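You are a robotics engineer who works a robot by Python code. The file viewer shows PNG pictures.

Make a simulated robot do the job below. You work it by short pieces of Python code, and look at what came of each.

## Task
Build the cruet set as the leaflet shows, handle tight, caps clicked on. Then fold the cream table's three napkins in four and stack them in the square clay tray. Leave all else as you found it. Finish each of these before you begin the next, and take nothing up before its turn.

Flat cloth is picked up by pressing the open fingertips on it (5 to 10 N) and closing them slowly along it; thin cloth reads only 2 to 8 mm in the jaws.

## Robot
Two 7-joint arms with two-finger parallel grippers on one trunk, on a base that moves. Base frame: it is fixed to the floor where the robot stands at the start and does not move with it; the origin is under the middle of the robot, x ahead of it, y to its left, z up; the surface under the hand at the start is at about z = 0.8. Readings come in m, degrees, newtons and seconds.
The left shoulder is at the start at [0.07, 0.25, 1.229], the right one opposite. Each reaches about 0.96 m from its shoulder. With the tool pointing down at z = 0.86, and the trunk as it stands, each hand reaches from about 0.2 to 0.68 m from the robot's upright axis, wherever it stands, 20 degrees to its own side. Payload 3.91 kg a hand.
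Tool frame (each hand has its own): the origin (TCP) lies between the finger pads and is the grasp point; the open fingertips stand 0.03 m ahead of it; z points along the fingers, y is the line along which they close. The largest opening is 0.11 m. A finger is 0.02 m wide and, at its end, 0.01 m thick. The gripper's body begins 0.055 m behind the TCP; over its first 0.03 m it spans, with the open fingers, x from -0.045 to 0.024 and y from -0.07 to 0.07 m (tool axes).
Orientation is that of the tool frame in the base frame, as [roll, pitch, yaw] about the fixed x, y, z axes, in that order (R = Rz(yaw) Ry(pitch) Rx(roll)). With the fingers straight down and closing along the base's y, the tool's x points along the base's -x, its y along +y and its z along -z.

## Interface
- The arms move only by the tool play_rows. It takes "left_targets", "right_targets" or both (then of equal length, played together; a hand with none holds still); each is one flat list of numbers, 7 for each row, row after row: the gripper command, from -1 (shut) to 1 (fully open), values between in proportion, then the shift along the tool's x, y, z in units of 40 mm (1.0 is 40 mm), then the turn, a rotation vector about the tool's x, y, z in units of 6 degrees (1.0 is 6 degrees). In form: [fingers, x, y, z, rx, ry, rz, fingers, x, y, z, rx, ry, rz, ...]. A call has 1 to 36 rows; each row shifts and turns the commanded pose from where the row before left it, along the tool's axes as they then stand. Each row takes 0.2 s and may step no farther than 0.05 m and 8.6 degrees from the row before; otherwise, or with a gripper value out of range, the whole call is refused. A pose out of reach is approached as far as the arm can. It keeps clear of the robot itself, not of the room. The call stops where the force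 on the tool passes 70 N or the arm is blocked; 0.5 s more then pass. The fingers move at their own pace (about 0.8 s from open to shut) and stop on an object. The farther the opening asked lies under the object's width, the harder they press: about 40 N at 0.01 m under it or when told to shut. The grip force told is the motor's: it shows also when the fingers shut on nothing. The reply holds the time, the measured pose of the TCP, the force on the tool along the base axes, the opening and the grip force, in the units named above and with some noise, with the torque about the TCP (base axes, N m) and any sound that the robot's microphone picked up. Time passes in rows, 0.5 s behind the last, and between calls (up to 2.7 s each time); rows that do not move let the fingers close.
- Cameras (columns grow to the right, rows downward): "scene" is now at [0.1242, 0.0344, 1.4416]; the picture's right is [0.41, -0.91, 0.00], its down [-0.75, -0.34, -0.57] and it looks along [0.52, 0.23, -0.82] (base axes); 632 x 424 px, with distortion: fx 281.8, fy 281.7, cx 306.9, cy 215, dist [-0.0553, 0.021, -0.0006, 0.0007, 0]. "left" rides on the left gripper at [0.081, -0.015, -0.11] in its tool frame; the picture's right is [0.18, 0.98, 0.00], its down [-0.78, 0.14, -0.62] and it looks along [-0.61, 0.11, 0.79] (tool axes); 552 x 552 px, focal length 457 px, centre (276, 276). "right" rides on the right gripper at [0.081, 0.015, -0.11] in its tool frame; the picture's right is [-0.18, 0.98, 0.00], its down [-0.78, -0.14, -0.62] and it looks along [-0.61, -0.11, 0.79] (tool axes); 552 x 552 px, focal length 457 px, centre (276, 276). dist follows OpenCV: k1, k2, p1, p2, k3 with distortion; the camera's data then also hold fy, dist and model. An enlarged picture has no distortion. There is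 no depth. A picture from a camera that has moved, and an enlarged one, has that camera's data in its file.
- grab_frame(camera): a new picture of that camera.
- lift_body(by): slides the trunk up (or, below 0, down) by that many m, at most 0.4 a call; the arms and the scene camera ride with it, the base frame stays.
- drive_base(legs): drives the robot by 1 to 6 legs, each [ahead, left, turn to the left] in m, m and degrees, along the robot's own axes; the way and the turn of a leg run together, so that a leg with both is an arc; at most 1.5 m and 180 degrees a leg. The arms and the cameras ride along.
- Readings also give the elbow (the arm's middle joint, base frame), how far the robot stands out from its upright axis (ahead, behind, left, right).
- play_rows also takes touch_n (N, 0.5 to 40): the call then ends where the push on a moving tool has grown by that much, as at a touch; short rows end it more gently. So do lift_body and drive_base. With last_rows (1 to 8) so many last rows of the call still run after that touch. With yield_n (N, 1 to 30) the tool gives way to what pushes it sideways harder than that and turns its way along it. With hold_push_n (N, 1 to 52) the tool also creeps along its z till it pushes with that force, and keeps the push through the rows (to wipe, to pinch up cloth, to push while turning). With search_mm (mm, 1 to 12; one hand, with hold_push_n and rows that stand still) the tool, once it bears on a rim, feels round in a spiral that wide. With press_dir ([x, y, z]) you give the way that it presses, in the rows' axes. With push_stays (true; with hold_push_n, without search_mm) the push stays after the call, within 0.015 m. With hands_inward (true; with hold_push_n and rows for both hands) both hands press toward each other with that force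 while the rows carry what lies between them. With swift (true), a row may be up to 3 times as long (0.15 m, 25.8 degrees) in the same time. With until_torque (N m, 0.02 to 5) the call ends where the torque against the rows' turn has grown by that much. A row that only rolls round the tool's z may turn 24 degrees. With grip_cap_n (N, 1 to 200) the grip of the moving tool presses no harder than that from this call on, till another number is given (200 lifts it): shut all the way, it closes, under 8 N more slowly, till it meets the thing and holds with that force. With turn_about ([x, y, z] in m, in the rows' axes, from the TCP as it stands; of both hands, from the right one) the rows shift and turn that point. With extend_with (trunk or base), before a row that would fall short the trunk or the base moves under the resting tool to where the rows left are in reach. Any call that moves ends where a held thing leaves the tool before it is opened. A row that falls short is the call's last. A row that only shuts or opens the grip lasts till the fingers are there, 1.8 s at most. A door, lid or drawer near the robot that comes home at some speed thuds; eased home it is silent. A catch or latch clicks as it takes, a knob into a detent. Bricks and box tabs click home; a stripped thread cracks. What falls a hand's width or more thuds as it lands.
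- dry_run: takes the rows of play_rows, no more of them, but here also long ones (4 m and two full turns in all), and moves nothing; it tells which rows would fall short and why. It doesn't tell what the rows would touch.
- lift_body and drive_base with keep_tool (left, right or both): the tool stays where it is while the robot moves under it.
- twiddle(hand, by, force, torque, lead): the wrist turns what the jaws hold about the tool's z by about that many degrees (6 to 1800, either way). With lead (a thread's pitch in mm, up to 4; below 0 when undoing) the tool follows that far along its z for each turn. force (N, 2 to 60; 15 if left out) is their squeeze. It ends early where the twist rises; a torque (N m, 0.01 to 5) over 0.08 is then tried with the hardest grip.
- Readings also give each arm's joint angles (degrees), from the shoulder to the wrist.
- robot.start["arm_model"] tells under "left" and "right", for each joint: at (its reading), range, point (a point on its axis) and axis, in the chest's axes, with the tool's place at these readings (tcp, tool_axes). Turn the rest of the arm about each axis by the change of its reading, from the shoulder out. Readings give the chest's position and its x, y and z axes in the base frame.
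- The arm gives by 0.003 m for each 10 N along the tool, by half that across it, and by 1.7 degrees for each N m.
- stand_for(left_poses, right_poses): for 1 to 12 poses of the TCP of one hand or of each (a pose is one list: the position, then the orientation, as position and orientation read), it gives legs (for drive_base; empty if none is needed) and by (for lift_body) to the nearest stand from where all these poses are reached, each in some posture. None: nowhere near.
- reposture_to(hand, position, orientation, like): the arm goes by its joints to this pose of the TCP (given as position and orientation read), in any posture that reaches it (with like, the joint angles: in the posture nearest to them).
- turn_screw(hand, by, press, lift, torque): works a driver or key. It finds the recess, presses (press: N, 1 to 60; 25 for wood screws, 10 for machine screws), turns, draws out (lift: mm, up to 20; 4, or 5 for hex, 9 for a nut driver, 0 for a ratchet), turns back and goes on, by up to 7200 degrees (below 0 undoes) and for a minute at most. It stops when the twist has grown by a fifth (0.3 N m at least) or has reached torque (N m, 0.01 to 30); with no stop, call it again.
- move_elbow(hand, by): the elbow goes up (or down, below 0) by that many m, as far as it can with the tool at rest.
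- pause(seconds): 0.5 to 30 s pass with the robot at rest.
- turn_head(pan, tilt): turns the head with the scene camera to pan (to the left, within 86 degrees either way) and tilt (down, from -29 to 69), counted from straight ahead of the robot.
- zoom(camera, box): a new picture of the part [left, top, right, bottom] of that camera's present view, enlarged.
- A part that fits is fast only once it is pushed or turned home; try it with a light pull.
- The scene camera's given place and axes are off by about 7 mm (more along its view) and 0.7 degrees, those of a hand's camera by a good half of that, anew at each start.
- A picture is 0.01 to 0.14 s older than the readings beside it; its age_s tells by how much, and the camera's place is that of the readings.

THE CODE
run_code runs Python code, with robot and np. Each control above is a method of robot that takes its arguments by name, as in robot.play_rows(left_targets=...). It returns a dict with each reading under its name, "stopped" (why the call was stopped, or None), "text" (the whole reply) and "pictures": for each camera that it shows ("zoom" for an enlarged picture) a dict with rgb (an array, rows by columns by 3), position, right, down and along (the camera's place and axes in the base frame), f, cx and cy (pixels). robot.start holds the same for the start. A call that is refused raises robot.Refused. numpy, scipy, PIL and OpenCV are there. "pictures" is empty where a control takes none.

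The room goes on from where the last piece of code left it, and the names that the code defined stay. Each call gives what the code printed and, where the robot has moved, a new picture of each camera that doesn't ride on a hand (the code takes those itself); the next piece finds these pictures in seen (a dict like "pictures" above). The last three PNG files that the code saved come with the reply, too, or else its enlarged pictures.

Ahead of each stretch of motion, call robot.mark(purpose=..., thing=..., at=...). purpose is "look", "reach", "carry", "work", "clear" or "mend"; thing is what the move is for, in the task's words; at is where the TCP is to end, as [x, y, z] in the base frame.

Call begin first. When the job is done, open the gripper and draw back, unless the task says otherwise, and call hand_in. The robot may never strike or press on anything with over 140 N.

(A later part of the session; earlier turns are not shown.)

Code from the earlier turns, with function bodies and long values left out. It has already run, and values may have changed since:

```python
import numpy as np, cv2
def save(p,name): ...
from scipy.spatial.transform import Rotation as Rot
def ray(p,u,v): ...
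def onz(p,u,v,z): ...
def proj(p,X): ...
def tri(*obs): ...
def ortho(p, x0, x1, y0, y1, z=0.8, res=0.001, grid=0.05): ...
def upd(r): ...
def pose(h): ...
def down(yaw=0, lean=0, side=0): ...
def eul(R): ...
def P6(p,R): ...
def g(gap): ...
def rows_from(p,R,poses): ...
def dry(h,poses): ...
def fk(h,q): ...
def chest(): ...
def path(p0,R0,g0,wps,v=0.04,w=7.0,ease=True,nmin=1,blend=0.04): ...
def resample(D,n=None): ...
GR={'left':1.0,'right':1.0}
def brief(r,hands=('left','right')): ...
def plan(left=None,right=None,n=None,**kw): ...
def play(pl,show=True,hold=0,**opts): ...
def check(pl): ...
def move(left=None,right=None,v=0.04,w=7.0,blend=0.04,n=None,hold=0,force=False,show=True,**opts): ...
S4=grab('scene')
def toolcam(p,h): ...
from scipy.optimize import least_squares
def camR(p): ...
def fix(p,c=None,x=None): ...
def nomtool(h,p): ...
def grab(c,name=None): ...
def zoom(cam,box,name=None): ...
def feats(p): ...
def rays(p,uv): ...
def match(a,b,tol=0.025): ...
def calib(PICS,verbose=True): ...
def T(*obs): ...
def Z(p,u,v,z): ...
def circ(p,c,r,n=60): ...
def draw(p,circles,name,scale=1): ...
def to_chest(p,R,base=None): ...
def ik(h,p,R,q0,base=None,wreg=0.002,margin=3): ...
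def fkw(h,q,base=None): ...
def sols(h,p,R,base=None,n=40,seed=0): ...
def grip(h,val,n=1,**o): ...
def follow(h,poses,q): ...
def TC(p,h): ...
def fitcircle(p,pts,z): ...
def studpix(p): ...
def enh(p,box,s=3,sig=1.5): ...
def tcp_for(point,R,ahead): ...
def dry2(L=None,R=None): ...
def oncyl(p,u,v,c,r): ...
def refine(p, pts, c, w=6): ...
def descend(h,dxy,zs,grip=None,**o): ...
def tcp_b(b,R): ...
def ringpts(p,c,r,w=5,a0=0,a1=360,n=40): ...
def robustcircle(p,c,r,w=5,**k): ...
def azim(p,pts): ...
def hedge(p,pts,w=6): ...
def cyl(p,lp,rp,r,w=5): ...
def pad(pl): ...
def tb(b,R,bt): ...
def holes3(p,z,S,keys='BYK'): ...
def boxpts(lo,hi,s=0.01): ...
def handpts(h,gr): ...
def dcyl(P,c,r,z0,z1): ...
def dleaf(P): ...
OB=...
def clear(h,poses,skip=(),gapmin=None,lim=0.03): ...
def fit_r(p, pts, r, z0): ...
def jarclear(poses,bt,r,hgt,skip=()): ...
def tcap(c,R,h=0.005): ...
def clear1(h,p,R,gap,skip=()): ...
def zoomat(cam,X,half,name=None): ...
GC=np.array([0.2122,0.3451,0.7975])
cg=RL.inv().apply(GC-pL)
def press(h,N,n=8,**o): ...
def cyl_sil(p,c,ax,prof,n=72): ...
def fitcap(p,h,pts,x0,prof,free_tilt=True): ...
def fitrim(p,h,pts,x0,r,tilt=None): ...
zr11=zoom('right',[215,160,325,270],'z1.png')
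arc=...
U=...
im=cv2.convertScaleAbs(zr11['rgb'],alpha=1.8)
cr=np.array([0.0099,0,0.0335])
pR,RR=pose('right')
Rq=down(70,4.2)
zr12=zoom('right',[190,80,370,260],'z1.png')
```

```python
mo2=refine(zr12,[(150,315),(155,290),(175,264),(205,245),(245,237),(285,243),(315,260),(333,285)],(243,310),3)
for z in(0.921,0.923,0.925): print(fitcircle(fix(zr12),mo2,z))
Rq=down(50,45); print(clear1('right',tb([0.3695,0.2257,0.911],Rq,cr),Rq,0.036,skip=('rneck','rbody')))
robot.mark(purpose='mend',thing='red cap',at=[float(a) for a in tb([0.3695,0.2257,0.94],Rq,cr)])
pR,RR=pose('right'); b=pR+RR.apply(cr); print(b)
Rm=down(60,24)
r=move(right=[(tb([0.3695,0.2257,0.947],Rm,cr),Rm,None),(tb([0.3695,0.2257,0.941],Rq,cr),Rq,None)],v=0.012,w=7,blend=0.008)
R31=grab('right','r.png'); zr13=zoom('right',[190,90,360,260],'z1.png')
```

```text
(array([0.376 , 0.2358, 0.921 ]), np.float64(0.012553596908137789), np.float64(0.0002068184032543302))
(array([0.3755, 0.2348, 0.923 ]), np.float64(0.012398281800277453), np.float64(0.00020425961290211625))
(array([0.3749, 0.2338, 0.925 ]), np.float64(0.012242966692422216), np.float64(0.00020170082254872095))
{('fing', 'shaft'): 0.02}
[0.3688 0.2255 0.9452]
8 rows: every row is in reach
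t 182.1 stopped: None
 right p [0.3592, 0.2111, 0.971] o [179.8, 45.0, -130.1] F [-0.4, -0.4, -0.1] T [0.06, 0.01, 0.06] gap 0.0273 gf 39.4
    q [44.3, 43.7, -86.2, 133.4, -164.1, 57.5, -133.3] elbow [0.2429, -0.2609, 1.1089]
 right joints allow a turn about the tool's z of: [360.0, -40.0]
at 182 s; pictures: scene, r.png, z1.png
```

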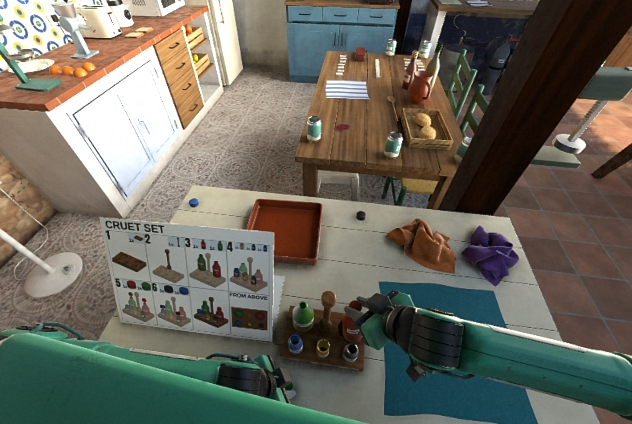

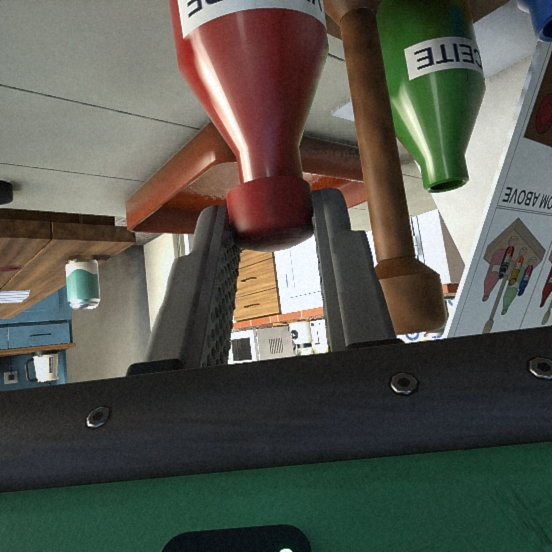

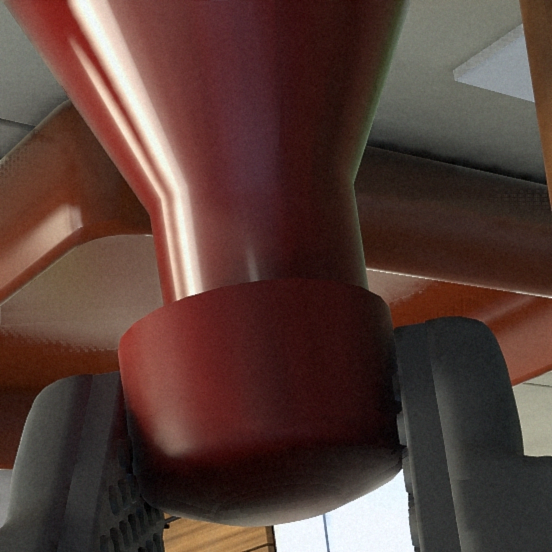

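```python
zs=zoom('scene',[315,290,385,360],'z1.png')
print('neck',cyl(zr13,[(152,225),(157,260),(161,290)],[(355,195),(360,230),(365,270)],0.011,4))
print('cap',cyl(zr13,[(120,350),(122,365)],[(390,312),(393,325)],0.0145,3))
zf=zoom('right',[130,0,470,340],'z2.png')
print('body',cyl(zf,[(62,10),(68,50),(75,85)],[(315,10),(318,40),(321,70)],0.026,4))
print('shaft',cyl(zf,[(338,60),(365,200),(395,350)],[(402,60),(425,200),(450,350)],0.008,6))
print(fix(zf)['position'])
r=upd(robot.pause(seconds=0.5)); brief(r,['right'])
```

```text
az [40.34 40.41 40.43] [48.64 48.69 48.67]
neck (array([0.3709, 0.2251]), np.float64(0.1527990573251178))
  az [38.45 38.46] [49.42 49.43]
cap (array([0.3712, 0.2232]), np.float64(0.1517470939401051))
  az [33.72 33.88 34.07] [54.43 54.15 54.35]
body (array([0.367 , 0.2198]), np.float64(0.1463089376361388))
  az [55.34 56.23 56.29] [60.89 60.87 60.87]
shaft (array([0.3651, 0.2866]), np.float64(0.19770965543965618))
[0.262  0.1179 0.9898]
t 182.7 stopped: None
 right p [0.3592, 0.2115, 0.971] o [179.9, 45.0, -130.1] F [-0.3, -0.7, -0.4] T [0.11, 0.0, 0.08] gap 0.0273 gf 40.1
    q [44.4, 43.6, -86.3, 133.4, -164.2, 57.6, -133.2] elbow [0.2429, -0.2609, 1.1089]
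at 183 s; pictures: scene, z1.png, z2.png
```

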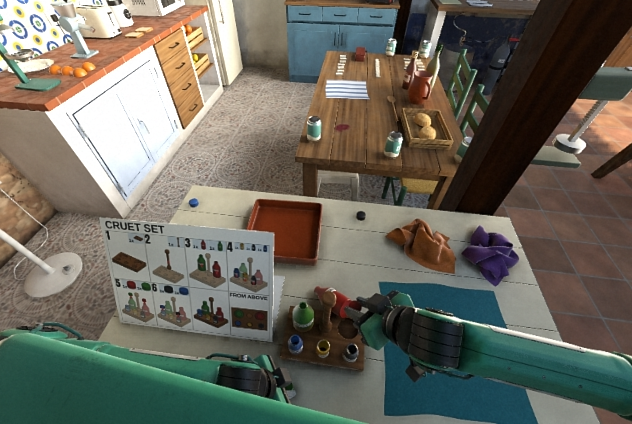

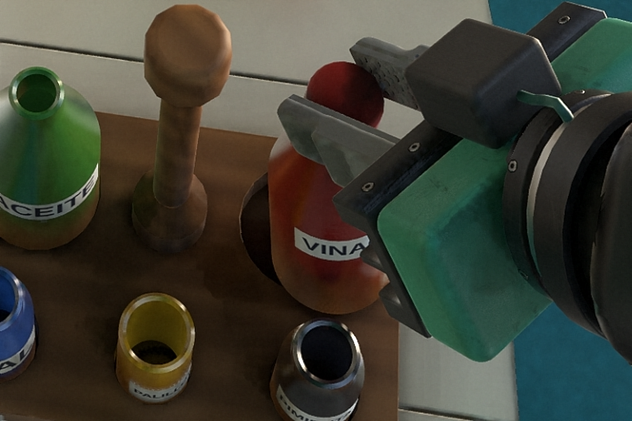

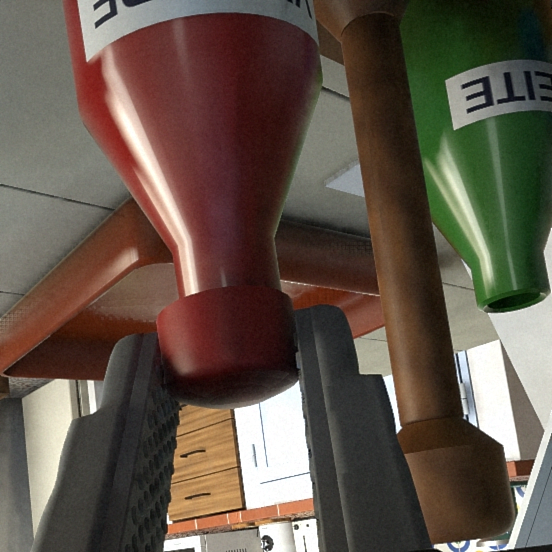

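```python
zs=zoom('scene',[285,265,385,365],'z1.png'); R32=grab('right','r.png')
```

```text
at 186 s; pictures: z1.png, r.png
```

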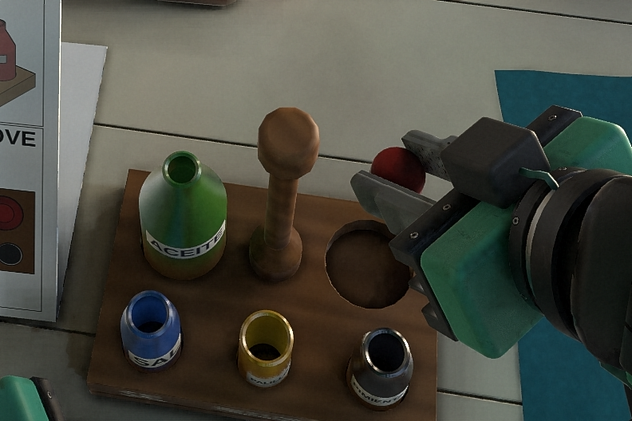

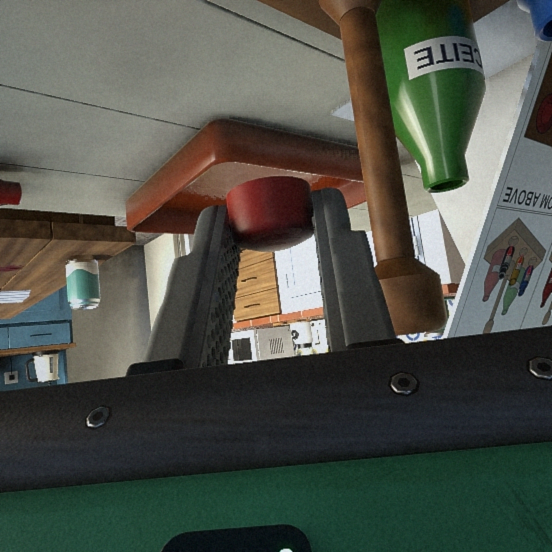

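```python
S=grab('scene','z1.png'); zs=zoom('scene',[300,170,440,290],'z2.png'); R33=grab('right','r.png')
```

```text
at 186 s; pictures: z1.png, z2.png, r.png
```

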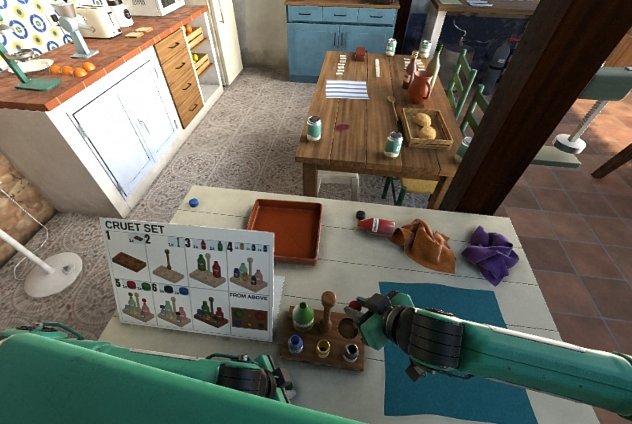

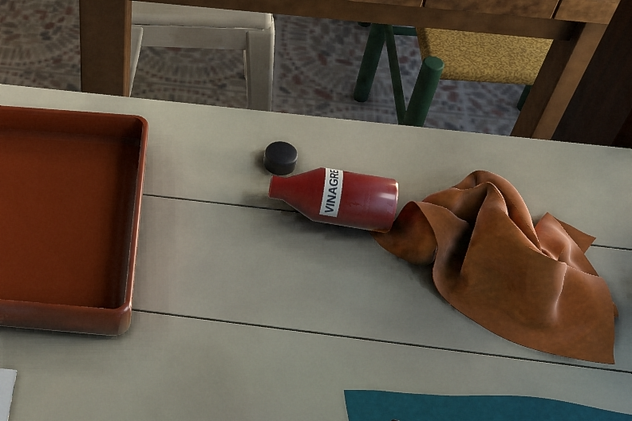

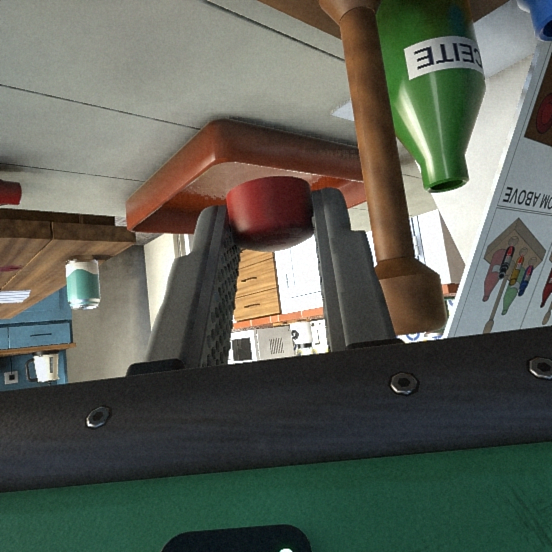

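```python
zl=zoom('scene',[345,200,410,245],'z1.png')
n0=Z(zs,270,187,0.826); b0=Z(zs,395,205,0.826); print(n0,b0,np.linalg.norm(n0-b0))
a=(n0-b0)/np.linalg.norm(n0-b0); print('axis',a,np.degrees(np.arctan2(a[1],a[0])))
print('black cap',Z(zs,281,154,0.815))
def Rpick(a,alpha,beta):
    # camera towards the neck; alpha: hand comes from the neck's side; beta: hand rolled about the bottle towards the robot
    up=np.array([0,0,1.]); n=Rot.from_rotvec(-a*np.radians(beta)).apply(up)
    al=np.radians(alpha); z=-(np.cos(al)*n+np.sin(al)*a); x=np.cos(al)*a-np.sin(al)*n
    return Rot.from_matrix(np.stack([x,np.cross(z,x),z],1)),n
def Rplace(az,alpha):
    a_=np.array([0,0,1.]); n=np.array([np.cos(np.radians(az)),np.sin(np.radians(az)),0]); al=np.radians(alpha)
    z=-(np.cos(al)*n+np.sin(al)*a_); x=np.cos(al)*a_-np.sin(al)*n
    return Rot.from_matrix(np.stack([x,np.cross(z,x),z],1))
gp=b0+a*0.06
for alpha in(10,20,30):
    for beta in(10,20):
        Rp,n=Rpick(a,alpha,beta); tp=tcp_for(gp,Rp,0.02); Rq=Rplace(-85,alpha); tq=tcp_for([0.3704,0.2251,0.87],Rq,0.02)
        w=tp-Rp.apply([0,0,0.19]); print(alpha,beta,n,'wrist dist %.3f'%np.linalg.norm(w-[0.03,0,1.33]),dry2(R=[([0.5,0.17,0.95],down(30,40)),([0.6,0.17,0.95],down(-30,20)),(tp+[-0.02,0,0.08],Rp),(tp,Rp),(tp+[-0.1,0,0.12],Rp),(tq+[0.03,-0.03,0.1],Rq),(tq,Rq)])[:230])
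```

```text
[0.7247 0.2369 0.826 ] [0.727  0.1192 0.826 ] 0.11771121295637206
axis [-0.0192  0.9998  0.    ] 91.1010789577354
black cap [0.7802 0.2298 0.815 ]
10 10 [-0.1736 -0.0033  0.9848] wrist dist 0.756 every row is in reach
10 20 [-0.342  -0.0066  0.9397] wrist dist 0.729 every row is in reach
20 10 [-0.1736 -0.0033  0.9848] wrist dist 0.771 every row is in reach
20 20 [-0.342  -0.0066  0.9397] wrist dist 0.746 every row is in reach
30 10 [-0.1736 -0.0033  0.9848] wrist dist 0.790 right hand would fall short: row 4 (row 4: the arm is stretched; short by 0.027 m and 0.0 degrees; another posture of the arm reaches the last pose; with extend_with the robot looks for a place from which the rows are in reach)
30 20 [-0.342  -0.0066  0.9397] wrist dist 0.768 every row is in reach
at 186 s; pictures: scene, z1.png
```

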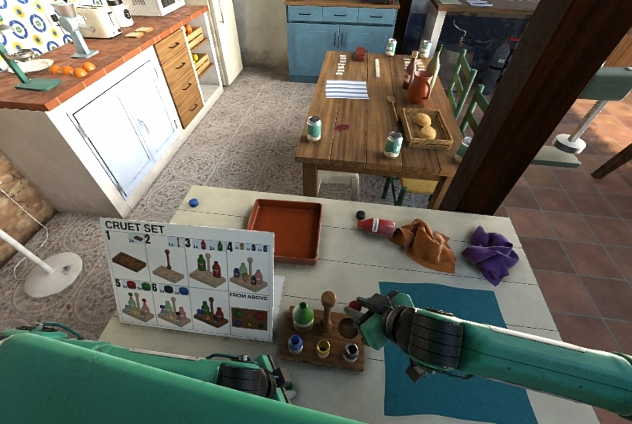

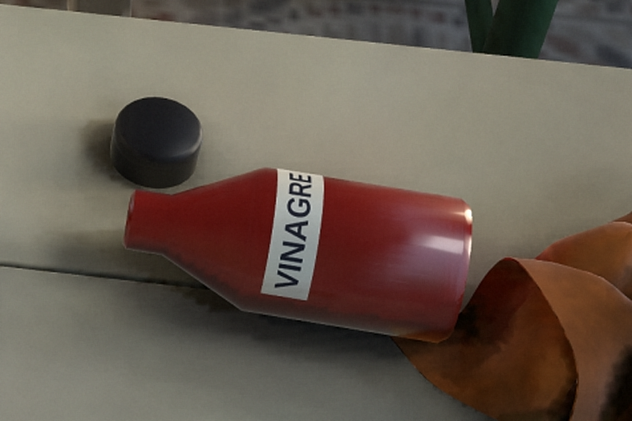

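```python
OB_r={k:OB.pop(k) for k in('rneck','rbody')}
RC2=np.array([0.525,0.25,0.80]); Rq=down(55,45); pR,RR=pose('right')
rw=[(tb([0.48,0.22,0.93],Rq,cr),Rq,None),(tb(RC2+[0,0,0.06],Rq,cr),Rq,None),(tb(RC2+[0,0,0.014],Rq,cr),Rq,None)]
pl=plan(right=rw,blend=0.025); clear('right',pl['right'],gapmin=0.029)
if check(pl):
    robot.mark(purpose='mend',thing='red cap',at=[float(a) for a in tb(RC2,Rq,cr)])
    r=play(pl,show=False); z0=pose('right')[0][2]
    r=descend('right',[0,0],list(np.arange(z0-0.003,z0-0.022,-0.0025)),touch_n=3)
    R34=grab('right','r.png')
```

```text
right clearances: {('fing', 'table'): (0.016, 7), ('fing', 'knob'): (0.018, 0), ('fing', 'shaft'): (0.023, 0)}
8 rows: every row is in reach
t 189.5 stopped: stopped in row 7 (right hand): the force on the tool changed by as much as was asked; the commanded pose now lies on the row's line, as far along as the tool got
 right p [0.5157, 0.2372, 0.8306] o [179.8, 44.9, -125.1] F [-0.2, -0.4, -0.3] T [0.09, 0.0, 0.08] gap 0.0273 gf 40.2
    q [49.2, 31.5, -90.8, 93.7, -147.8, 28.9, -152.2] elbow [0.2961, -0.191, 1.0949]
 right joints allow a turn about the tool's z of: [250.0, -50.0]
 stopped in row 7 (right hand): the force on the tool changed by as much as was asked; the commanded pose now lies on the row's line, as far along as the tool got
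at 190 s; pictures: scene, r.png
```

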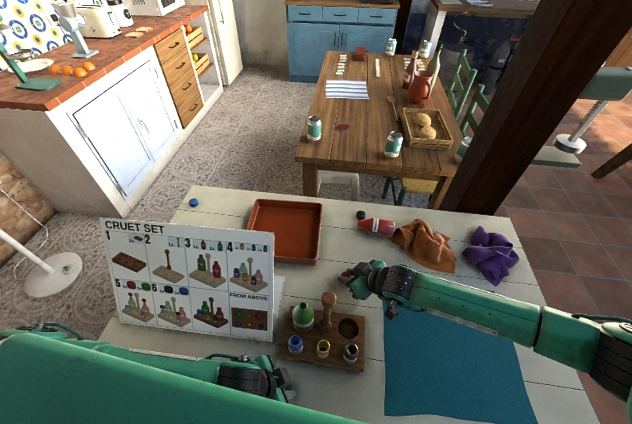

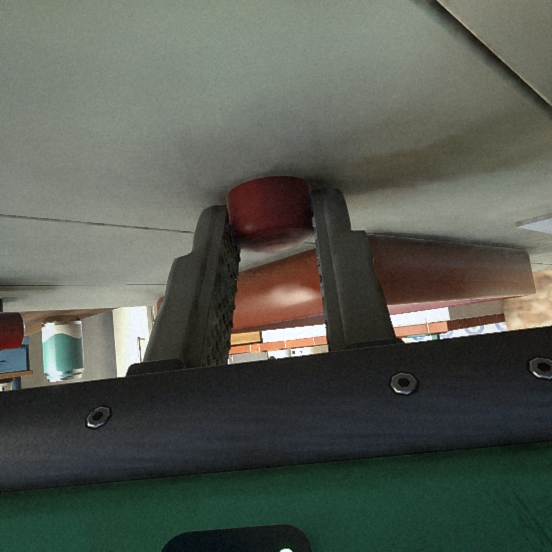

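```python
AL=16; Rp,n=Rpick(a,AL,12); gp=b0+a*0.054; pR,RR=pose('right')
GR['right']=g(0.045)
pre=tcp_for(gp+n*0.075,Rp,0.023)
rw=[(pR+[-0.005,-0.01,0.07],down(45,38),g(0.05)),([0.61,0.20,0.95],down(-25,18),g(0.07)),(pre,Rp,g(0.075))]
pl=plan(right=rw,w=8.3,blend=0.025); clear('right',pl['right'])
if check(pl):
    r=grip('right',g(0.045))
    robot.mark(purpose='mend',thing='red bottle',at=[float(v) for v in tcp_for(gp,Rp,0.023)])
    r=play(pl); R35=grab('right','r.png')
```

```text
right clearances: {('fing', 'table'): (0.01, 0), ('cam', 'table'): (0.027, 0)}
20 rows: every row is in reach
t 190.1 stopped: None
 right p [0.5156, 0.2372, 0.8307] o [179.7, 44.9, -125.2] F [0.0, -0.3, -0.4] T [0.08, 0.01, 0.09] gap 0.0452 gf 0.0
    q [49.3, 31.5, -90.8, 93.7, -147.7, 29.0, -152.2] elbow [0.2961, -0.191, 1.0949]
 right joints allow a turn about the tool's z of: [250.0, -50.0]
t 194.7 stopped: None
 right p [0.7055, 0.1802, 0.9219] o [167.3, 15.5, 87.6] F [0.0, -0.4, -0.4] T [0.05, -0.03, -0.02] gap 0.0734 gf 0.0
    q [61.4, 4.5, -68.8, 52.5, -143.4, 88.3, -44.5] elbow [0.385, -0.0119, 1.1391]
 right joints allow a turn about the tool's z of: [220.0, -130.0]
at 195 s; pictures: scene, r.png
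```

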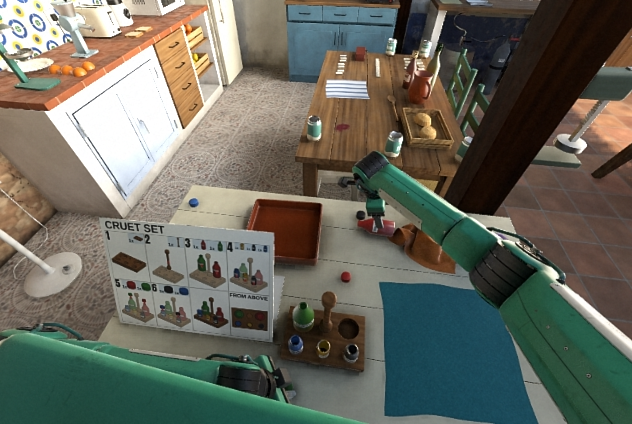

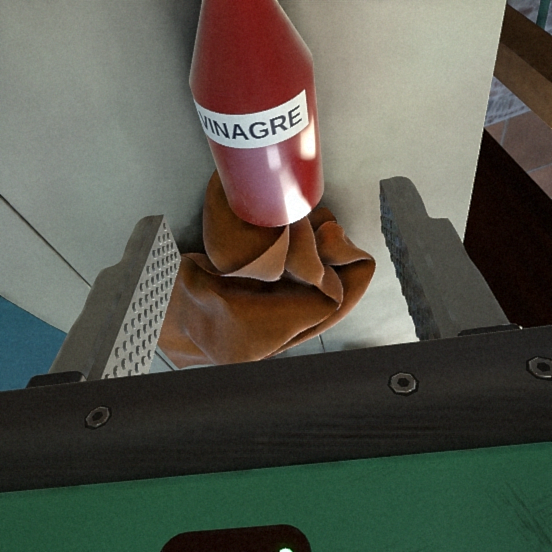

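```python
zb5=zoom('right',[140,10,370,240],'z1.png'); sc=552/230
lp=hedge(zb5,[((u-140)*sc,(v-10)*sc) for u,v in[(193,97),(206,137),(215,165),(226,198)]],6); rp=hedge(zb5,[((u-140)*sc,(v-10)*sc) for u,v in[(314,72),(317,110),(320,150),(323,185)]],6)
def linedist(p,pts,c,ax):
    out=[]
    for u,v in pts:
        o,d=ray(fix(p),u,v); n=np.cross(d,ax); out.append((c-o)@n/np.linalg.norm(n))
    return np.array(out)
def f(x,r):
    ax=np.array([x[2],1,x[3]]); ax/=np.linalg.norm(ax); c=np.array([x[0],0.175,x[1]])
    return np.r_[abs(linedist(zb5,lp,c,ax))-r,abs(linedist(zb5,rp,c,ax))-r,x[3]*0.003]*1000
for r_ in(0.025,0.0255,0.026):
    s=least_squares(f,[0.726,0.826,0,0],args=(r_,),x_scale=0.01); print(r_,s.x,np.abs(s.fun).max())
print('bottom top edge',Z(R35,279,226,0.851),'label edge',Z(R35,255,108,0.852),Z(R35,258,147,0.852))
```

```text
0.025 [ 0.7219  0.8305 -0.0007  0.0004] 0.11685713551192606
0.0255 [ 0.7223  0.827  -0.0007  0.0004] 0.11920055768457893
0.026 [ 0.7226  0.8235 -0.0007  0.0004] 0.12154391980834581
bottom top edge [0.7177 0.1227 0.851 ] label edge [0.7184 0.1896 0.852 ] [0.7162 0.1722 0.852 ]
at 195 s; pictures: z1.png
```

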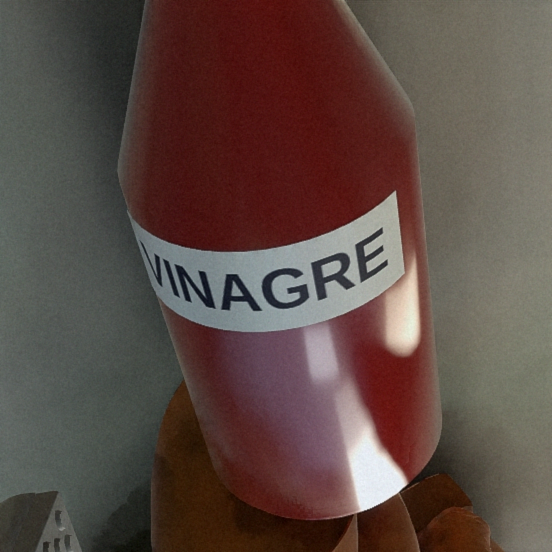

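```python
a=np.array([0,1,0.]); b0=np.array([0.7223,0.122,0.826]); Rp,n=Rpick(a,AL,12); gp=b0+a*0.054
r=move(right=[(tcp_for(gp+n*0.035,Rp,0.023),Rp,g(0.072)),(tcp_for(gp,Rp,0.023),Rp,g(0.066))],v=0.02,blend=0.012,show=True)
R36=grab('right','z1.png')
if r['stopped'] is None and np.linalg.norm(r['right_wrist_force'])<2.5:
    r=grip('right',-1); R37=grab('right','z2.png')
```

```text
5 rows: every row is in reach
t 196.9 stopped: None
 right p [0.7179, 0.1806, 0.848] o [167.5, 16.0, 86.7] F [0.0, -0.4, -0.2] T [0.05, -0.03, -0.02] gap 0.0670 gf 0.0
    q [60.8, -2.3, -74.0, 34.2, -141.3, 76.2, -46.7] elbow [0.3811, 0.0359, 1.1339]
 right joints allow a turn about the tool's z of: [220.0, -130.0]
t 198.1 stopped: None
 right p [0.7183, 0.1819, 0.8482] o [167.6, 16.1, 86.8] F [0.7, 0.2, 0.3] T [0.08, -0.08, -0.02] gap 0.0505 gf 40.0
    q [60.9, -2.6, -74.1, 33.8, -141.2, 76.2, -46.9] elbow [0.3809, 0.0379, 1.1351]
 right joints allow a turn about the tool's z of: [220.0, -130.0]
at 198 s; pictures: scene, z1.png, z2.png
```

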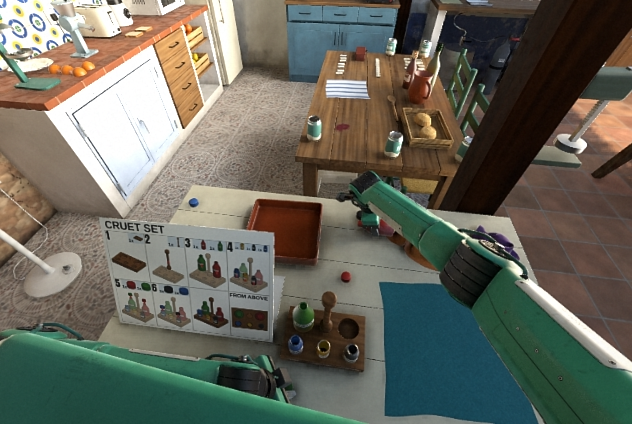

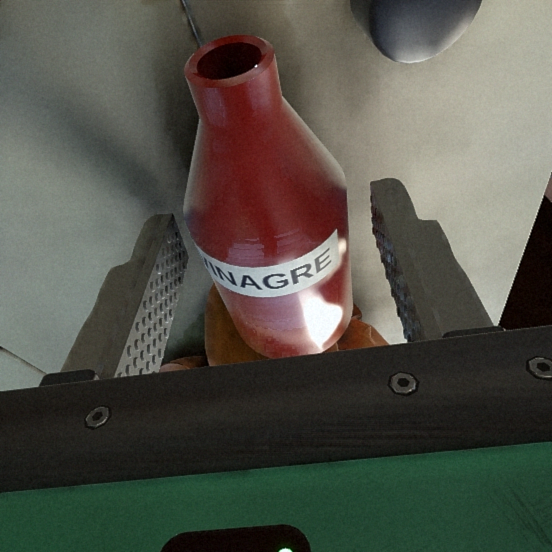

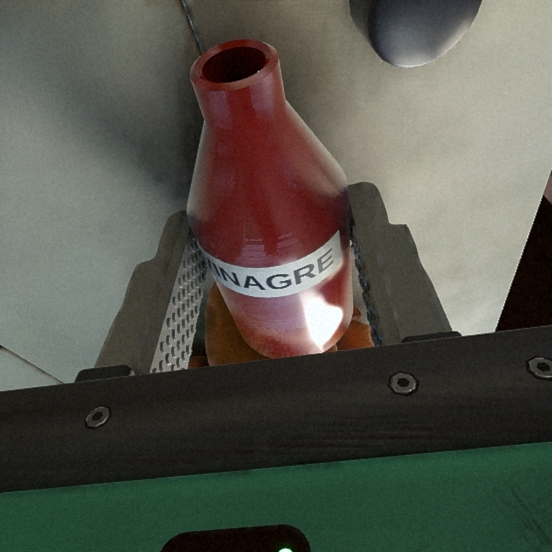

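```python
zb6=zoom('right',[105,30,435,360],'z1.png'); sc=552/330; tc=TC(zb6,'right')
cv=lambda L:[((u-105)*sc,(v-30)*sc) for u,v in L]
lp=hedge(zb6,cv([(204,257),(216,285),(228,311)]),5); rp=hedge(zb6,cv([(349,205),(352,280),(353,295)]),5)
ln=hedge(zb6,cv([(194,88),(199,103),(202,113)]),4); rn=hedge(zb6,cv([(281,66),(283,80),(285,93)]),4)
pR,RR=pose('right'); a_t=RR.inv().apply(a); g_t=RR.inv().apply(gp-pR); print(a_t,g_t)
def ld(pts,c,ax):
    out=[]
    for u,v in pts:
        o,d=ray(tc,u,v); n=np.cross(d,ax); out.append(abs((c-o)@n/np.linalg.norm(n)))
    return np.array(out)
mc=cv([(235,65)])[0]
def f(x):
    ax=Rot.from_rotvec([0,x[2],x[3]]).apply(a_t); c=g_t+[0,x[0],x[1]]
    return np.r_[(ld(lp,c,ax)-0.026)*1000,(ld(rp,c,ax)-0.026)*1000,(ld(ln,c,ax)-0.011)*1000,(ld(rn,c,ax)-0.011)*1000,x[2]*20]
s=least_squares(f,np.zeros(4),x_scale=0.01); print(s.x[:2]*1000,np.degrees(s.x[2:]),s.fun)
A_t=Rot.from_rotvec([0,s.x[2],s.x[3]]).apply(a_t); G_t=g_t+[0,s.x[0],s.x[1]]
o,d=ray(tc,*mc); M=np.c_[A_t,-d]; t=np.linalg.lstsq(M,o-G_t,rcond=None)[0]; print('mouth along',t[0],A_t,G_t)
```

```text
[ 0.9593  0.0049 -0.2824] [ 0.0007 -0.0007  0.0233]
[0.4091 3.2678] [0.4184 0.5256] [ 0.3785 -0.1031 -0.2127  0.2699 -0.0899 -0.1053 -0.0699 -0.0229 -0.078  -0.0932 -0.0746 -0.0151  0.1461]
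mouth along 0.05862862858467498 [ 0.9571  0.0137 -0.2894] [ 0.0007 -0.0003  0.0266]
at 198 s; pictures: z1.png
```

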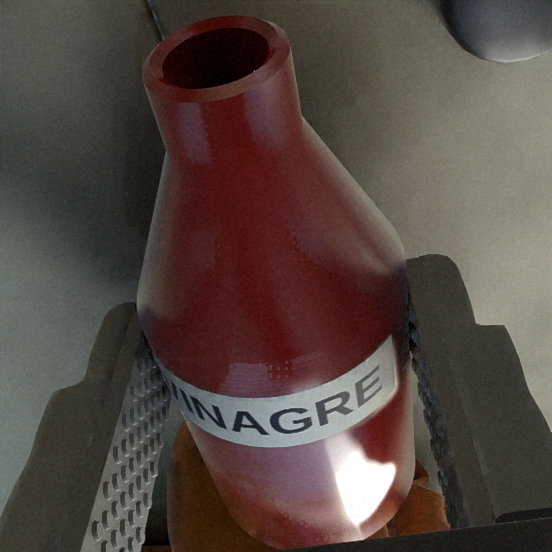

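```python
A_t=np.array([0.958,0.008,-0.287]); A_t/=np.linalg.norm(A_t); G_t=np.array([0.0007,-0.0002,0.026]); bt=G_t-A_t*0.055
def upright(R,At):
    v=R.apply(At); w=np.cross(v,[0,0,1.]); return Rot.from_rotvec(w/np.linalg.norm(w)*np.arctan2(np.linalg.norm(w),v[2]))*R
Rq=upright(Rplace(-68,AL),A_t); pR,RR=pose('right')
Rm=RR*Rot.from_rotvec((RR.inv()*Rq).as_rotvec()*0.55)
HRr=np.array([0.3706,0.2256])
rw=[(pR+[-0.02,0,0.07],RR,None),(tb([0.56,0.14,0.90],Rm,bt),Rm,None),(tb([0.40,0.19,0.885],Rq,bt),Rq,None),(tb([*HRr,0.875],Rq,bt),Rq,None),(tb([*HRr,0.852],Rq,bt),Rq,None)]
pl=plan(right=rw,w=7,blend=0.02); c1=clear('right',pl['right'],gapmin=0.052)
print(np.round([p+R.apply(bt) for p,R,_ in pl['right']],3).tolist())
print(clear1('right',tb([*HRr,0.808],Rq,bt),Rq,0.064))
ok=check(plan(right=rw+[(tb([*HRr,0.805],Rq,bt),Rq,None)],w=7,blend=0.02))
if ok and c1>0.008:
    robot.mark(purpose='mend',thing='red bottle',at=[float(v) for v in tb([*HRr,0.81],Rq,bt)])
    r=play(pl); R38=grab('right','r.png'); zs=zoom('scene',[315,290,385,360],'z1.png')
```

```text
right clearances: {('fing', 'table'): (0.019, 0), ('fing', 'black'): (0.026, 18)}
[[0.718, 0.12, 0.841], [0.707, 0.12, 0.878], [0.693, 0.12, 0.893], [0.676, 0.121, 0.892], [0.658, 0.123, 0.892], [0.64, 0.125, 0.892], [0.621, 0.128, 0.893], [0.603, 0.131, 0.894], [0.583, 0.135, 0.896], [0.564, 0.139, 0.899], [0.541, 0.146, 0.896], [0.516, 0.154, 0.892], [0.491, 0.162, 0.889], [0.466, 0.17, 0.887], [0.441, 0.178, 0.886], [0.415, 0.186, 0.885], [0.39, 0.202, 0.882], [0.372, 0.224, 0.867], [0.371, 0.226, 0.852]]
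{('fing', 'black'): 0.005}
20 rows: every row is in reach
t 203.0 stopped: None
 right p [0.3796, 0.2025, 0.9134] o [177.7, -73.3, 114.1] F [-0.3, -0.5, -1.3] T [-0.04, 0.08, 0.08] gap 0.0505 gf 39.5
    q [16.4, 29.3, -40.4, 95.7, -74.5, 74.5, -86.4] elbow [0.1451, -0.1839, 0.9883]
 right joints allow a turn about the tool's z of: [330.0, -80.0]
at 203 s; pictures: scene, r.png, z1.png
```

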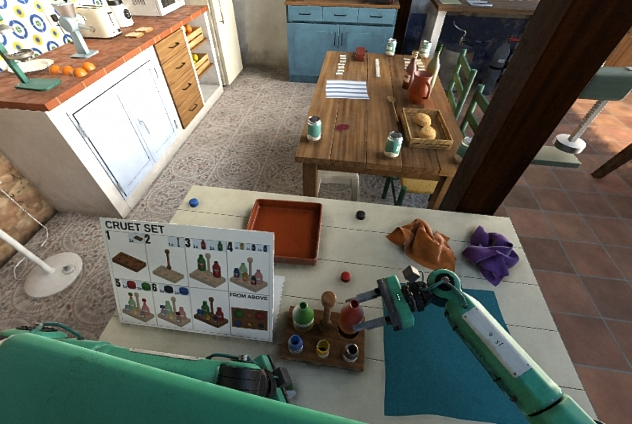

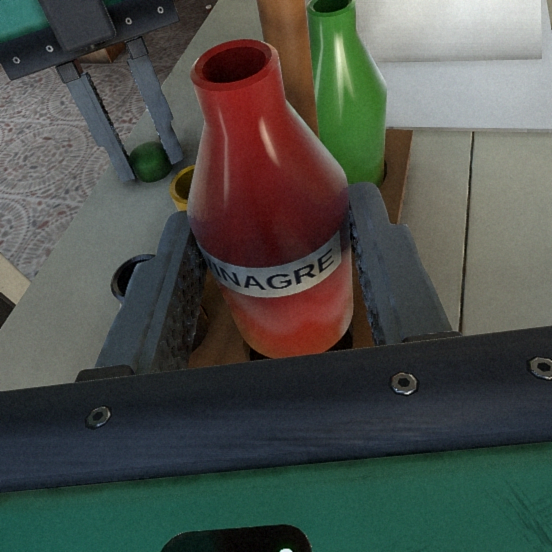

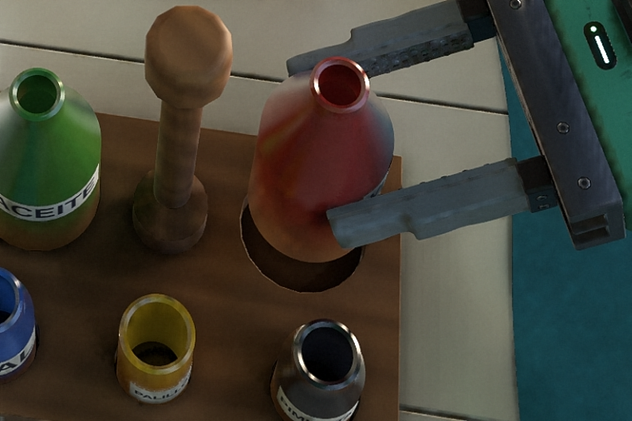

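```python
hp=refine(zs,[(243,208),(240,228),(245,252),(260,273),(285,288),(312,292),(338,286),(355,271),(363,253)],(302,228),3)
print('hole',fitcircle(fix(zs),hp,0.826))
bp=refine(zs,[(249,205),(255,228),(270,247),(292,259),(315,263),(335,259)],(312,200),3)
for z in(0.850,0.853,0.856): print('foot',fitcircle(fix(zs),bp,z))
mo,rr=robustcircle(zs,Z(zs,340,84,0.9645),0.011,w=4); print('mouth',mo,rr)
go,rr=robustcircle(zs,Z(zs,38,94,0.9225),0.011,w=4); print('green mouth',go,rr)
pR,RR=pose('right'); print('pred foot',pR+RR.apply(bt),'mouth',pR+RR.apply(bt+A_t*0.1135))
zh=zoom('right',[225,270,375,420],'z2.png'); im=cv2.convertScaleAbs(zh['rgb'],alpha=2.0)
cv2.polylines(im,[np.round(circ(zh,[*HRr,0.826],0.0268)*8).astype(np.int32)],False,(0,255,255),1,cv2.LINE_AA,3); save(im,'z2.png')
print('green mouth by right',Z(R38,332,4,0.9235),'corner',Z(R38,411,130,0.826))
print('shaft',cyl(R38,[(259,5),(262,25)],[(306,5),(309,30),(314,80)],0.008,3))
```

```text
hole (array([0.3708, 0.2262, 0.826 ]), np.float64(0.026207973918793415), np.float64(0.000388383321768878))
foot (array([0.3744, 0.2263, 0.85  ]), np.float64(0.025765600513047077), np.float64(0.00016637300597546062))
foot (array([0.3732, 0.2265, 0.853 ]), np.float64(0.02565438703173731), np.float64(0.00016565488100461073))
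foot (array([0.372 , 0.2267, 0.856 ]), np.float64(0.02554317355042216), np.float64(0.00016493675603178673))
mouth [0.3737 0.2263 0.9645] 0.01019902068047081
green mouth [0.364  0.3405 0.9225] 0.010966171408657232
pred foot [0.3703 0.2258 0.8516] mouth [0.3699 0.2257 0.9651]
green mouth by right [0.3612 0.3422 0.9235] corner [0.3962 0.3844 0.826 ]
  az [115.37 115.45] [109.45 109.74 109.47]
shaft (array([0.3648, 0.2762]), np.float64(0.15440345277801665))
at 203 s; pictures: z2.png
```

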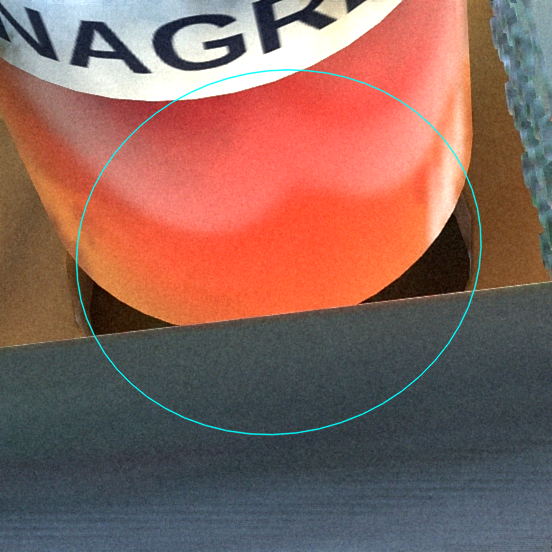

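```python
z0=pose('right')[0][2]
r=descend('right',[-0.0016,-0.0004],[z0-0.006,z0-0.012,z0-0.018]+list(np.arange(z0-0.021,0.860,-0.003)),touch_n=4)
R39=grab('right','r.png'); zs=zoom('scene',[315,290,385,360],'z1.png'); print('sunk',z0-pose('right')[0][2])
```

```text
t 206.1 stopped: stopped in row 12 (right hand): the force on the tool changed by as much as was asked; the commanded pose now lies on the row's line, as far along as the tool got
 right p [0.3781, 0.2025, 0.8726] o [177.7, -73.3, 114.0] F [-0.3, -0.3, -0.8] T [-0.03, 0.09, 0.11] gap 0.0505 gf 40.2
    q [15.4, 27.8, -41.4, 90.0, -74.8, 74.6, -92.1] elbow [0.1409, -0.1741, 0.981]
 right joints allow a turn about the tool's z of: [330.0, -80.0]
 stopped in row 12 (right hand): the force on the tool changed by as much as was asked; the commanded pose now lies on the row's line, as far along as the tool got
sunk 0.04079999999999995
at 206 s; pictures: scene, r.png, z1.png
```

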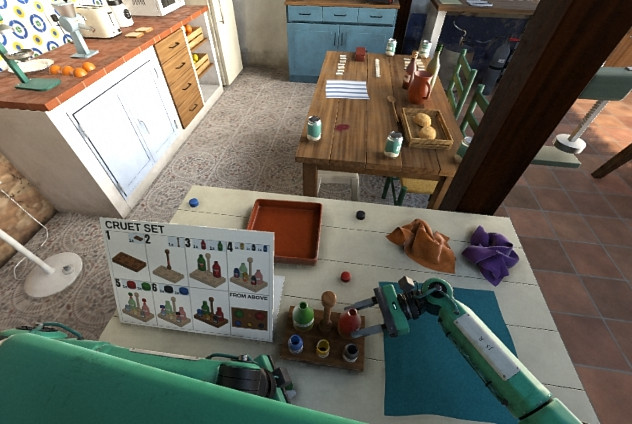

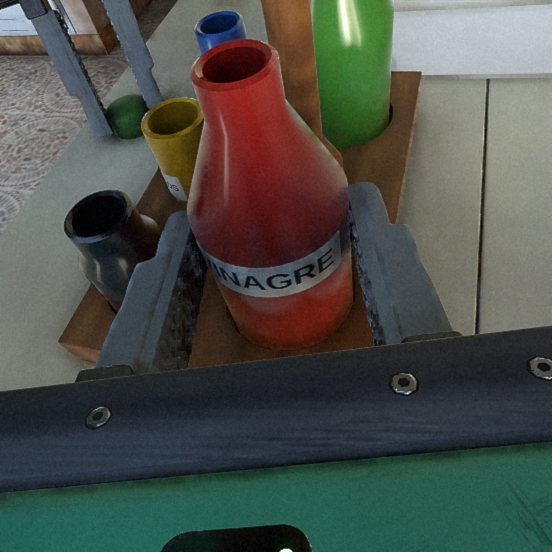

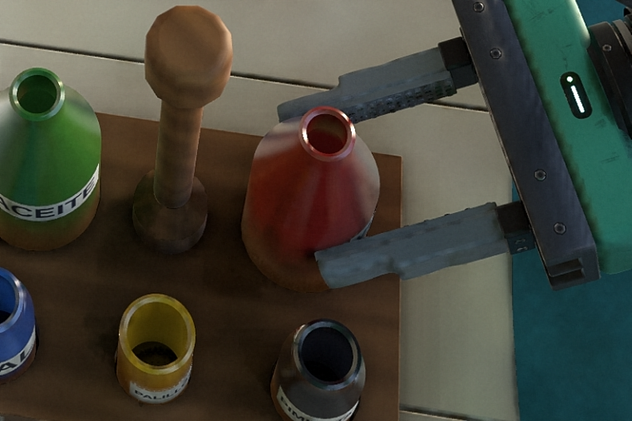

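```python
OB.update(OB_r)
pR,RR=pose('right'); pL,RL=pose('left')
RC2=Z(S4,345,277,0.81) if 0 else np.array([0.525,0.25,0.80])
Rrc=down(45,21); MG=np.array([0.3622,0.3375,0.9215])
GR['right']=g(0.060)
rw=[(pR+RR.apply([0,0,-0.055])+[0,0,0.015],None,g(0.06)),([0.46,0.14,0.95],down(-55,-25),g(0.055)),([0.50,0.20,0.93],down(10,10),g(0.05)),(tcap(RC2+[-0.008,-0.008,0],Rrc,0.06),Rrc,g(0.05))]
for yq in(-80,-90):
    Rq=down(yq,22); print(yq,clear1('left',tb(MG+[0,0,-0.013],Rq,cg),Rq,0.04,skip=('gneck','gbody')))
Rq=down(-85,22)
lw=[(tb(GC+[0.01,0.005,0.075],RL,cg),RL,None),(tb([0.31,0.365,0.955],down(-72,22),cg),down(-72,22),None),(tb(MG+[0,0.005,0.035],Rq,cg),Rq,None),(tb(MG+[0,0,0.016],Rq,cg),Rq,None)]
pl=plan(left=lw,right=rw,w=8.3,blend=0.02); c1=clear('right',pl['right'],skip=('rbody',)); c2=clear('left',pl['left'],gapmin=0.029); c3=jarclear(pl['left'],cg,0.015,0.015)
ok=check(pl)
```

```text
-80 {('body', 'leaflet'): 0.016}
-90 {('body', 'leaflet'): 0.019}
right clearances: {('fing', 'black'): (0.008, 0), ('fing', 'rneck'): (0.018, 0)}
left clearances: {('fing', 'table'): (0.002, 0), ('fing', 'gneck'): (0.017, 21), ('body', 'leaflet'): (0.028, 21)}
load clearances {'knob': 0.029, 'gneck': 0.014}
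22 rows: every row is in reach
at 206 s; pictures: scene
```

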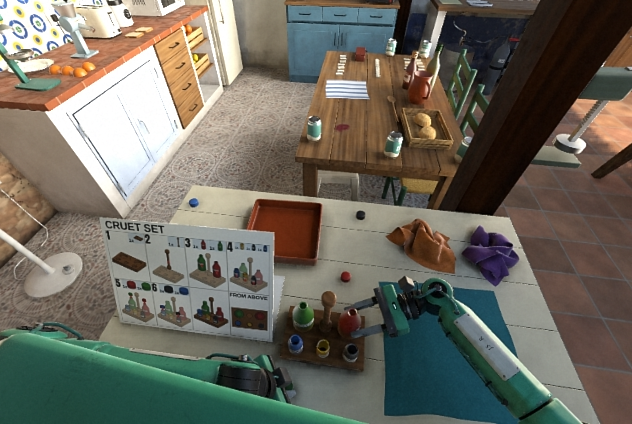

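```python
robot.mark(purpose='clear',thing='red bottle',at=[float(v) for v in rw[0][0]])
r=grip('right',g(0.060))
robot.mark(purpose='carry',thing='green cap',at=[float(v) for v in tb(MG+[0,0,-0.012],Rq,cg)])
r=play(pl)
L40=grab('left','l.png'); zg9=zoom('left',[195,85,375,265],'z1.png'); zs=zoomat('scene',MG+[0,0,0.0],30,'z2.png')
```

```text
t 206.4 stopped: None
 right p [0.3779, 0.2025, 0.8729] o [177.9, -73.3, 113.8] F [-0.4, -0.4, 0.0] T [-0.03, 0.08, 0.08] gap 0.0606 gf 0.1
    q [15.4, 27.8, -41.4, 90.0, -74.8, 74.6, -92.0] elbow [0.1409, -0.1741, 0.981]
 right joints allow a turn about the tool's z of: [330.0, -80.0]
t 211.3 stopped: None
 left p [0.3611, 0.3453, 0.972] o [-179.9, 21.9, 94.9] F [0.6, 0.9, 0.5] T [-0.09, 0.08, -0.03] gap 0.0273 gf 40.1
    q [45.8, 45.0, -72.1, 127.8, 60.3, -74.4, -9.4] elbow [0.2459, 0.77, 1.122]
 right p [0.513, 0.2374, 0.8891] o [-179.9, 21.2, -134.8] F [0.0, -0.2, -0.3] T [0.04, 0.01, 0.04] gap 0.0516 gf 0.0
    q [54.5, 25.9, -83.9, 98.2, -133.4, 66.1, -150.5] elbow [0.3319, -0.156, 1.1119]
 left joints allow a turn about the tool's z of: [200.0, -210.0]
 right joints allow a turn about the tool's z of: [360.0, -70.0]
at 211 s; pictures: scene, l.png, z1.png, z2.png
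```

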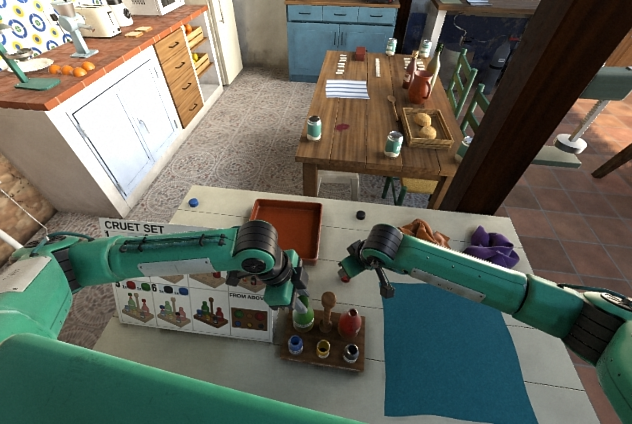

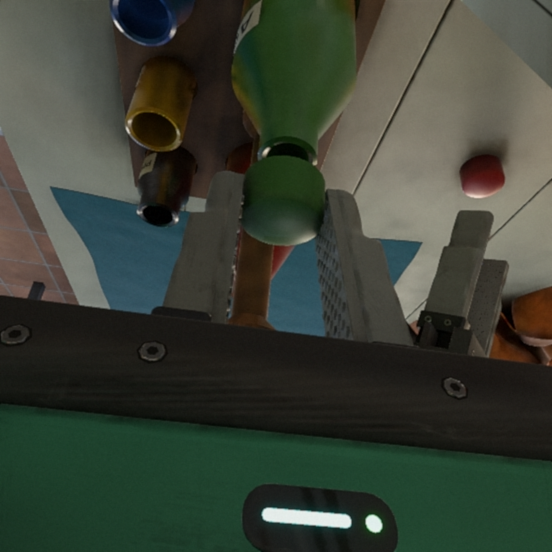

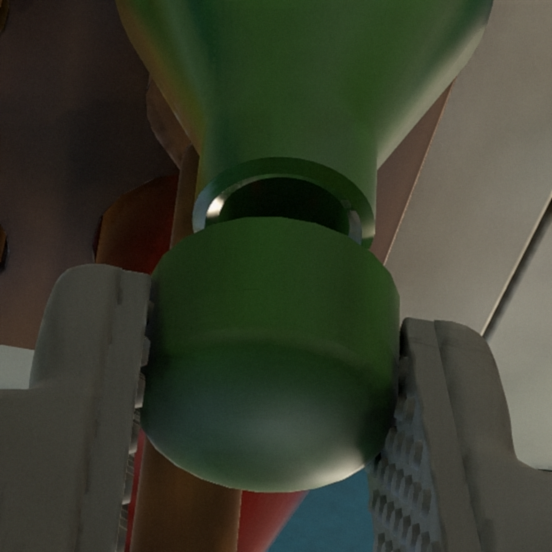

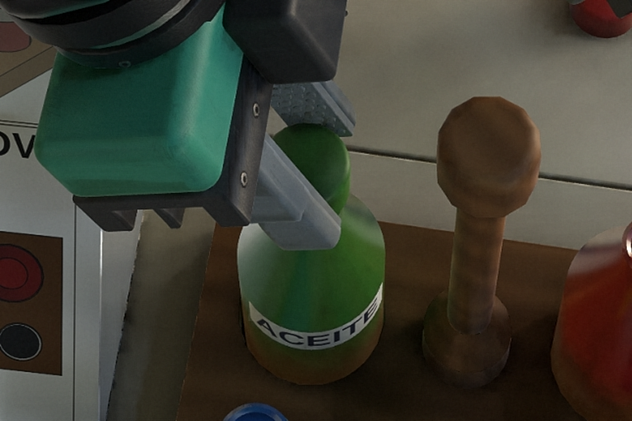

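```python
print('neck L',cyl(zg9,[(198,165),(196,185),(193,215)],[(377,180),(376,200),(375,222)],0.011,3))
print('cap L',cyl(zg9,[(151,285),(149,300)],[(400,300),(400,310)],0.0146,3))
mo=refine(zg9,[(193,222),(200,200),(220,178),(250,163),(285,157),(320,164),(350,181),(370,207),(375,228)],(284,228),3)
for z in(0.919,0.921,0.923): print('mouth',fitcircle(fix(zg9),mo,z))
cb=refine(zg9,[(155,270),(170,250),(195,232),(225,221),(265,217),(305,221),(340,233),(370,252),(392,275),(400,297)],(275,295),3)
for r_ in(0.0143,0.0146,0.0149):
    x,e,U=fitrim(zg9,'left',cb,np.array([6,0,35,22.]),r_); pL,RL=pose('left'); print(r_,x,e,pL+RL.apply(x[:3]/1000))
# head camera
ct=refine(zs,[(275,136),(290,126),(308,123),(328,128),(342,140),(349,157)],(308,163),3)
for z in(0.949,0.952): print('cap top S',fitcircle(fix(zs),ct,z))
ce=hedge(zs,[(350,165),(350,175),(349,188)],3); a_=azim(zs,ce); o=fix(zs)['position']; print(np.degrees(a_))
D=np.linalg.norm(np.array([0.364,0.3405])-o[:2]); am=np.median(a_)+np.arcsin(0.0146/D); print('cap by right edge',o[:2]+D*np.array([np.cos(am),np.sin(am)]))
bl=azim(zs,hedge(zs,[(237,250),(238,275),(241,300)],3)); br=azim(zs,hedge(zs,[(385,255),(385,280),(384,305)],3)); am=(np.median(bl)+np.median(br))/2; print('bottle',o[:2]+D*np.array([np.cos(am),np.sin(am)]),'r',D*np.sin((np.median(bl)-np.median(br))/2))
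```

```text
az [-82.86 -82.84 -82.81] [-72.6  -72.63 -72.59]
neck L (array([0.3626, 0.3361]), np.float64(0.12328345995886099))
  az [-84.59 -84.59] [-71.19 -71.23]
cap L (array([0.3627, 0.3341]), np.float64(0.12529299497172136))
mouth (array([0.3635, 0.3323, 0.919 ]), np.float64(0.011280223431256927), np.float64(0.00015145935098530468))
mouth (array([0.3631, 0.3342, 0.921 ]), np.float64(0.011100998118965566), np.float64(0.0001490528960177255))
mouth (array([0.3627, 0.3362, 0.923 ]), np.float64(0.010921772806722645), np.float64(0.00014664644108743768))
0.0143 [ 7.1152 -0.2926 31.3793 21.1543] 0.2596877318282207 [0.3612 0.3402 0.9402]
0.0146 [ 5.6247  0.0257 34.3742 21.1559] 0.2597460630226214 [0.3617 0.3377 0.938 ]
0.0149 [ 4.135   0.3437 37.3661 21.1544] 0.25969238563739777 [0.3622 0.3353 0.9358]
cap top S (array([0.3653, 0.3413, 0.949 ]), np.float64(0.01353850997007465), np.float64(0.0002442602986542225))
cap top S (array([0.3639, 0.3409, 0.952 ]), np.float64(0.013470320748182654), np.float64(0.00024303003625999325))
[12.4089 12.4124 12.486 ]
cap by right edge [0.3638 0.3413]
bottle [0.364  0.3405] r 0.025860894842592547
at 211 s; pictures: none, as the robot has not moved
```

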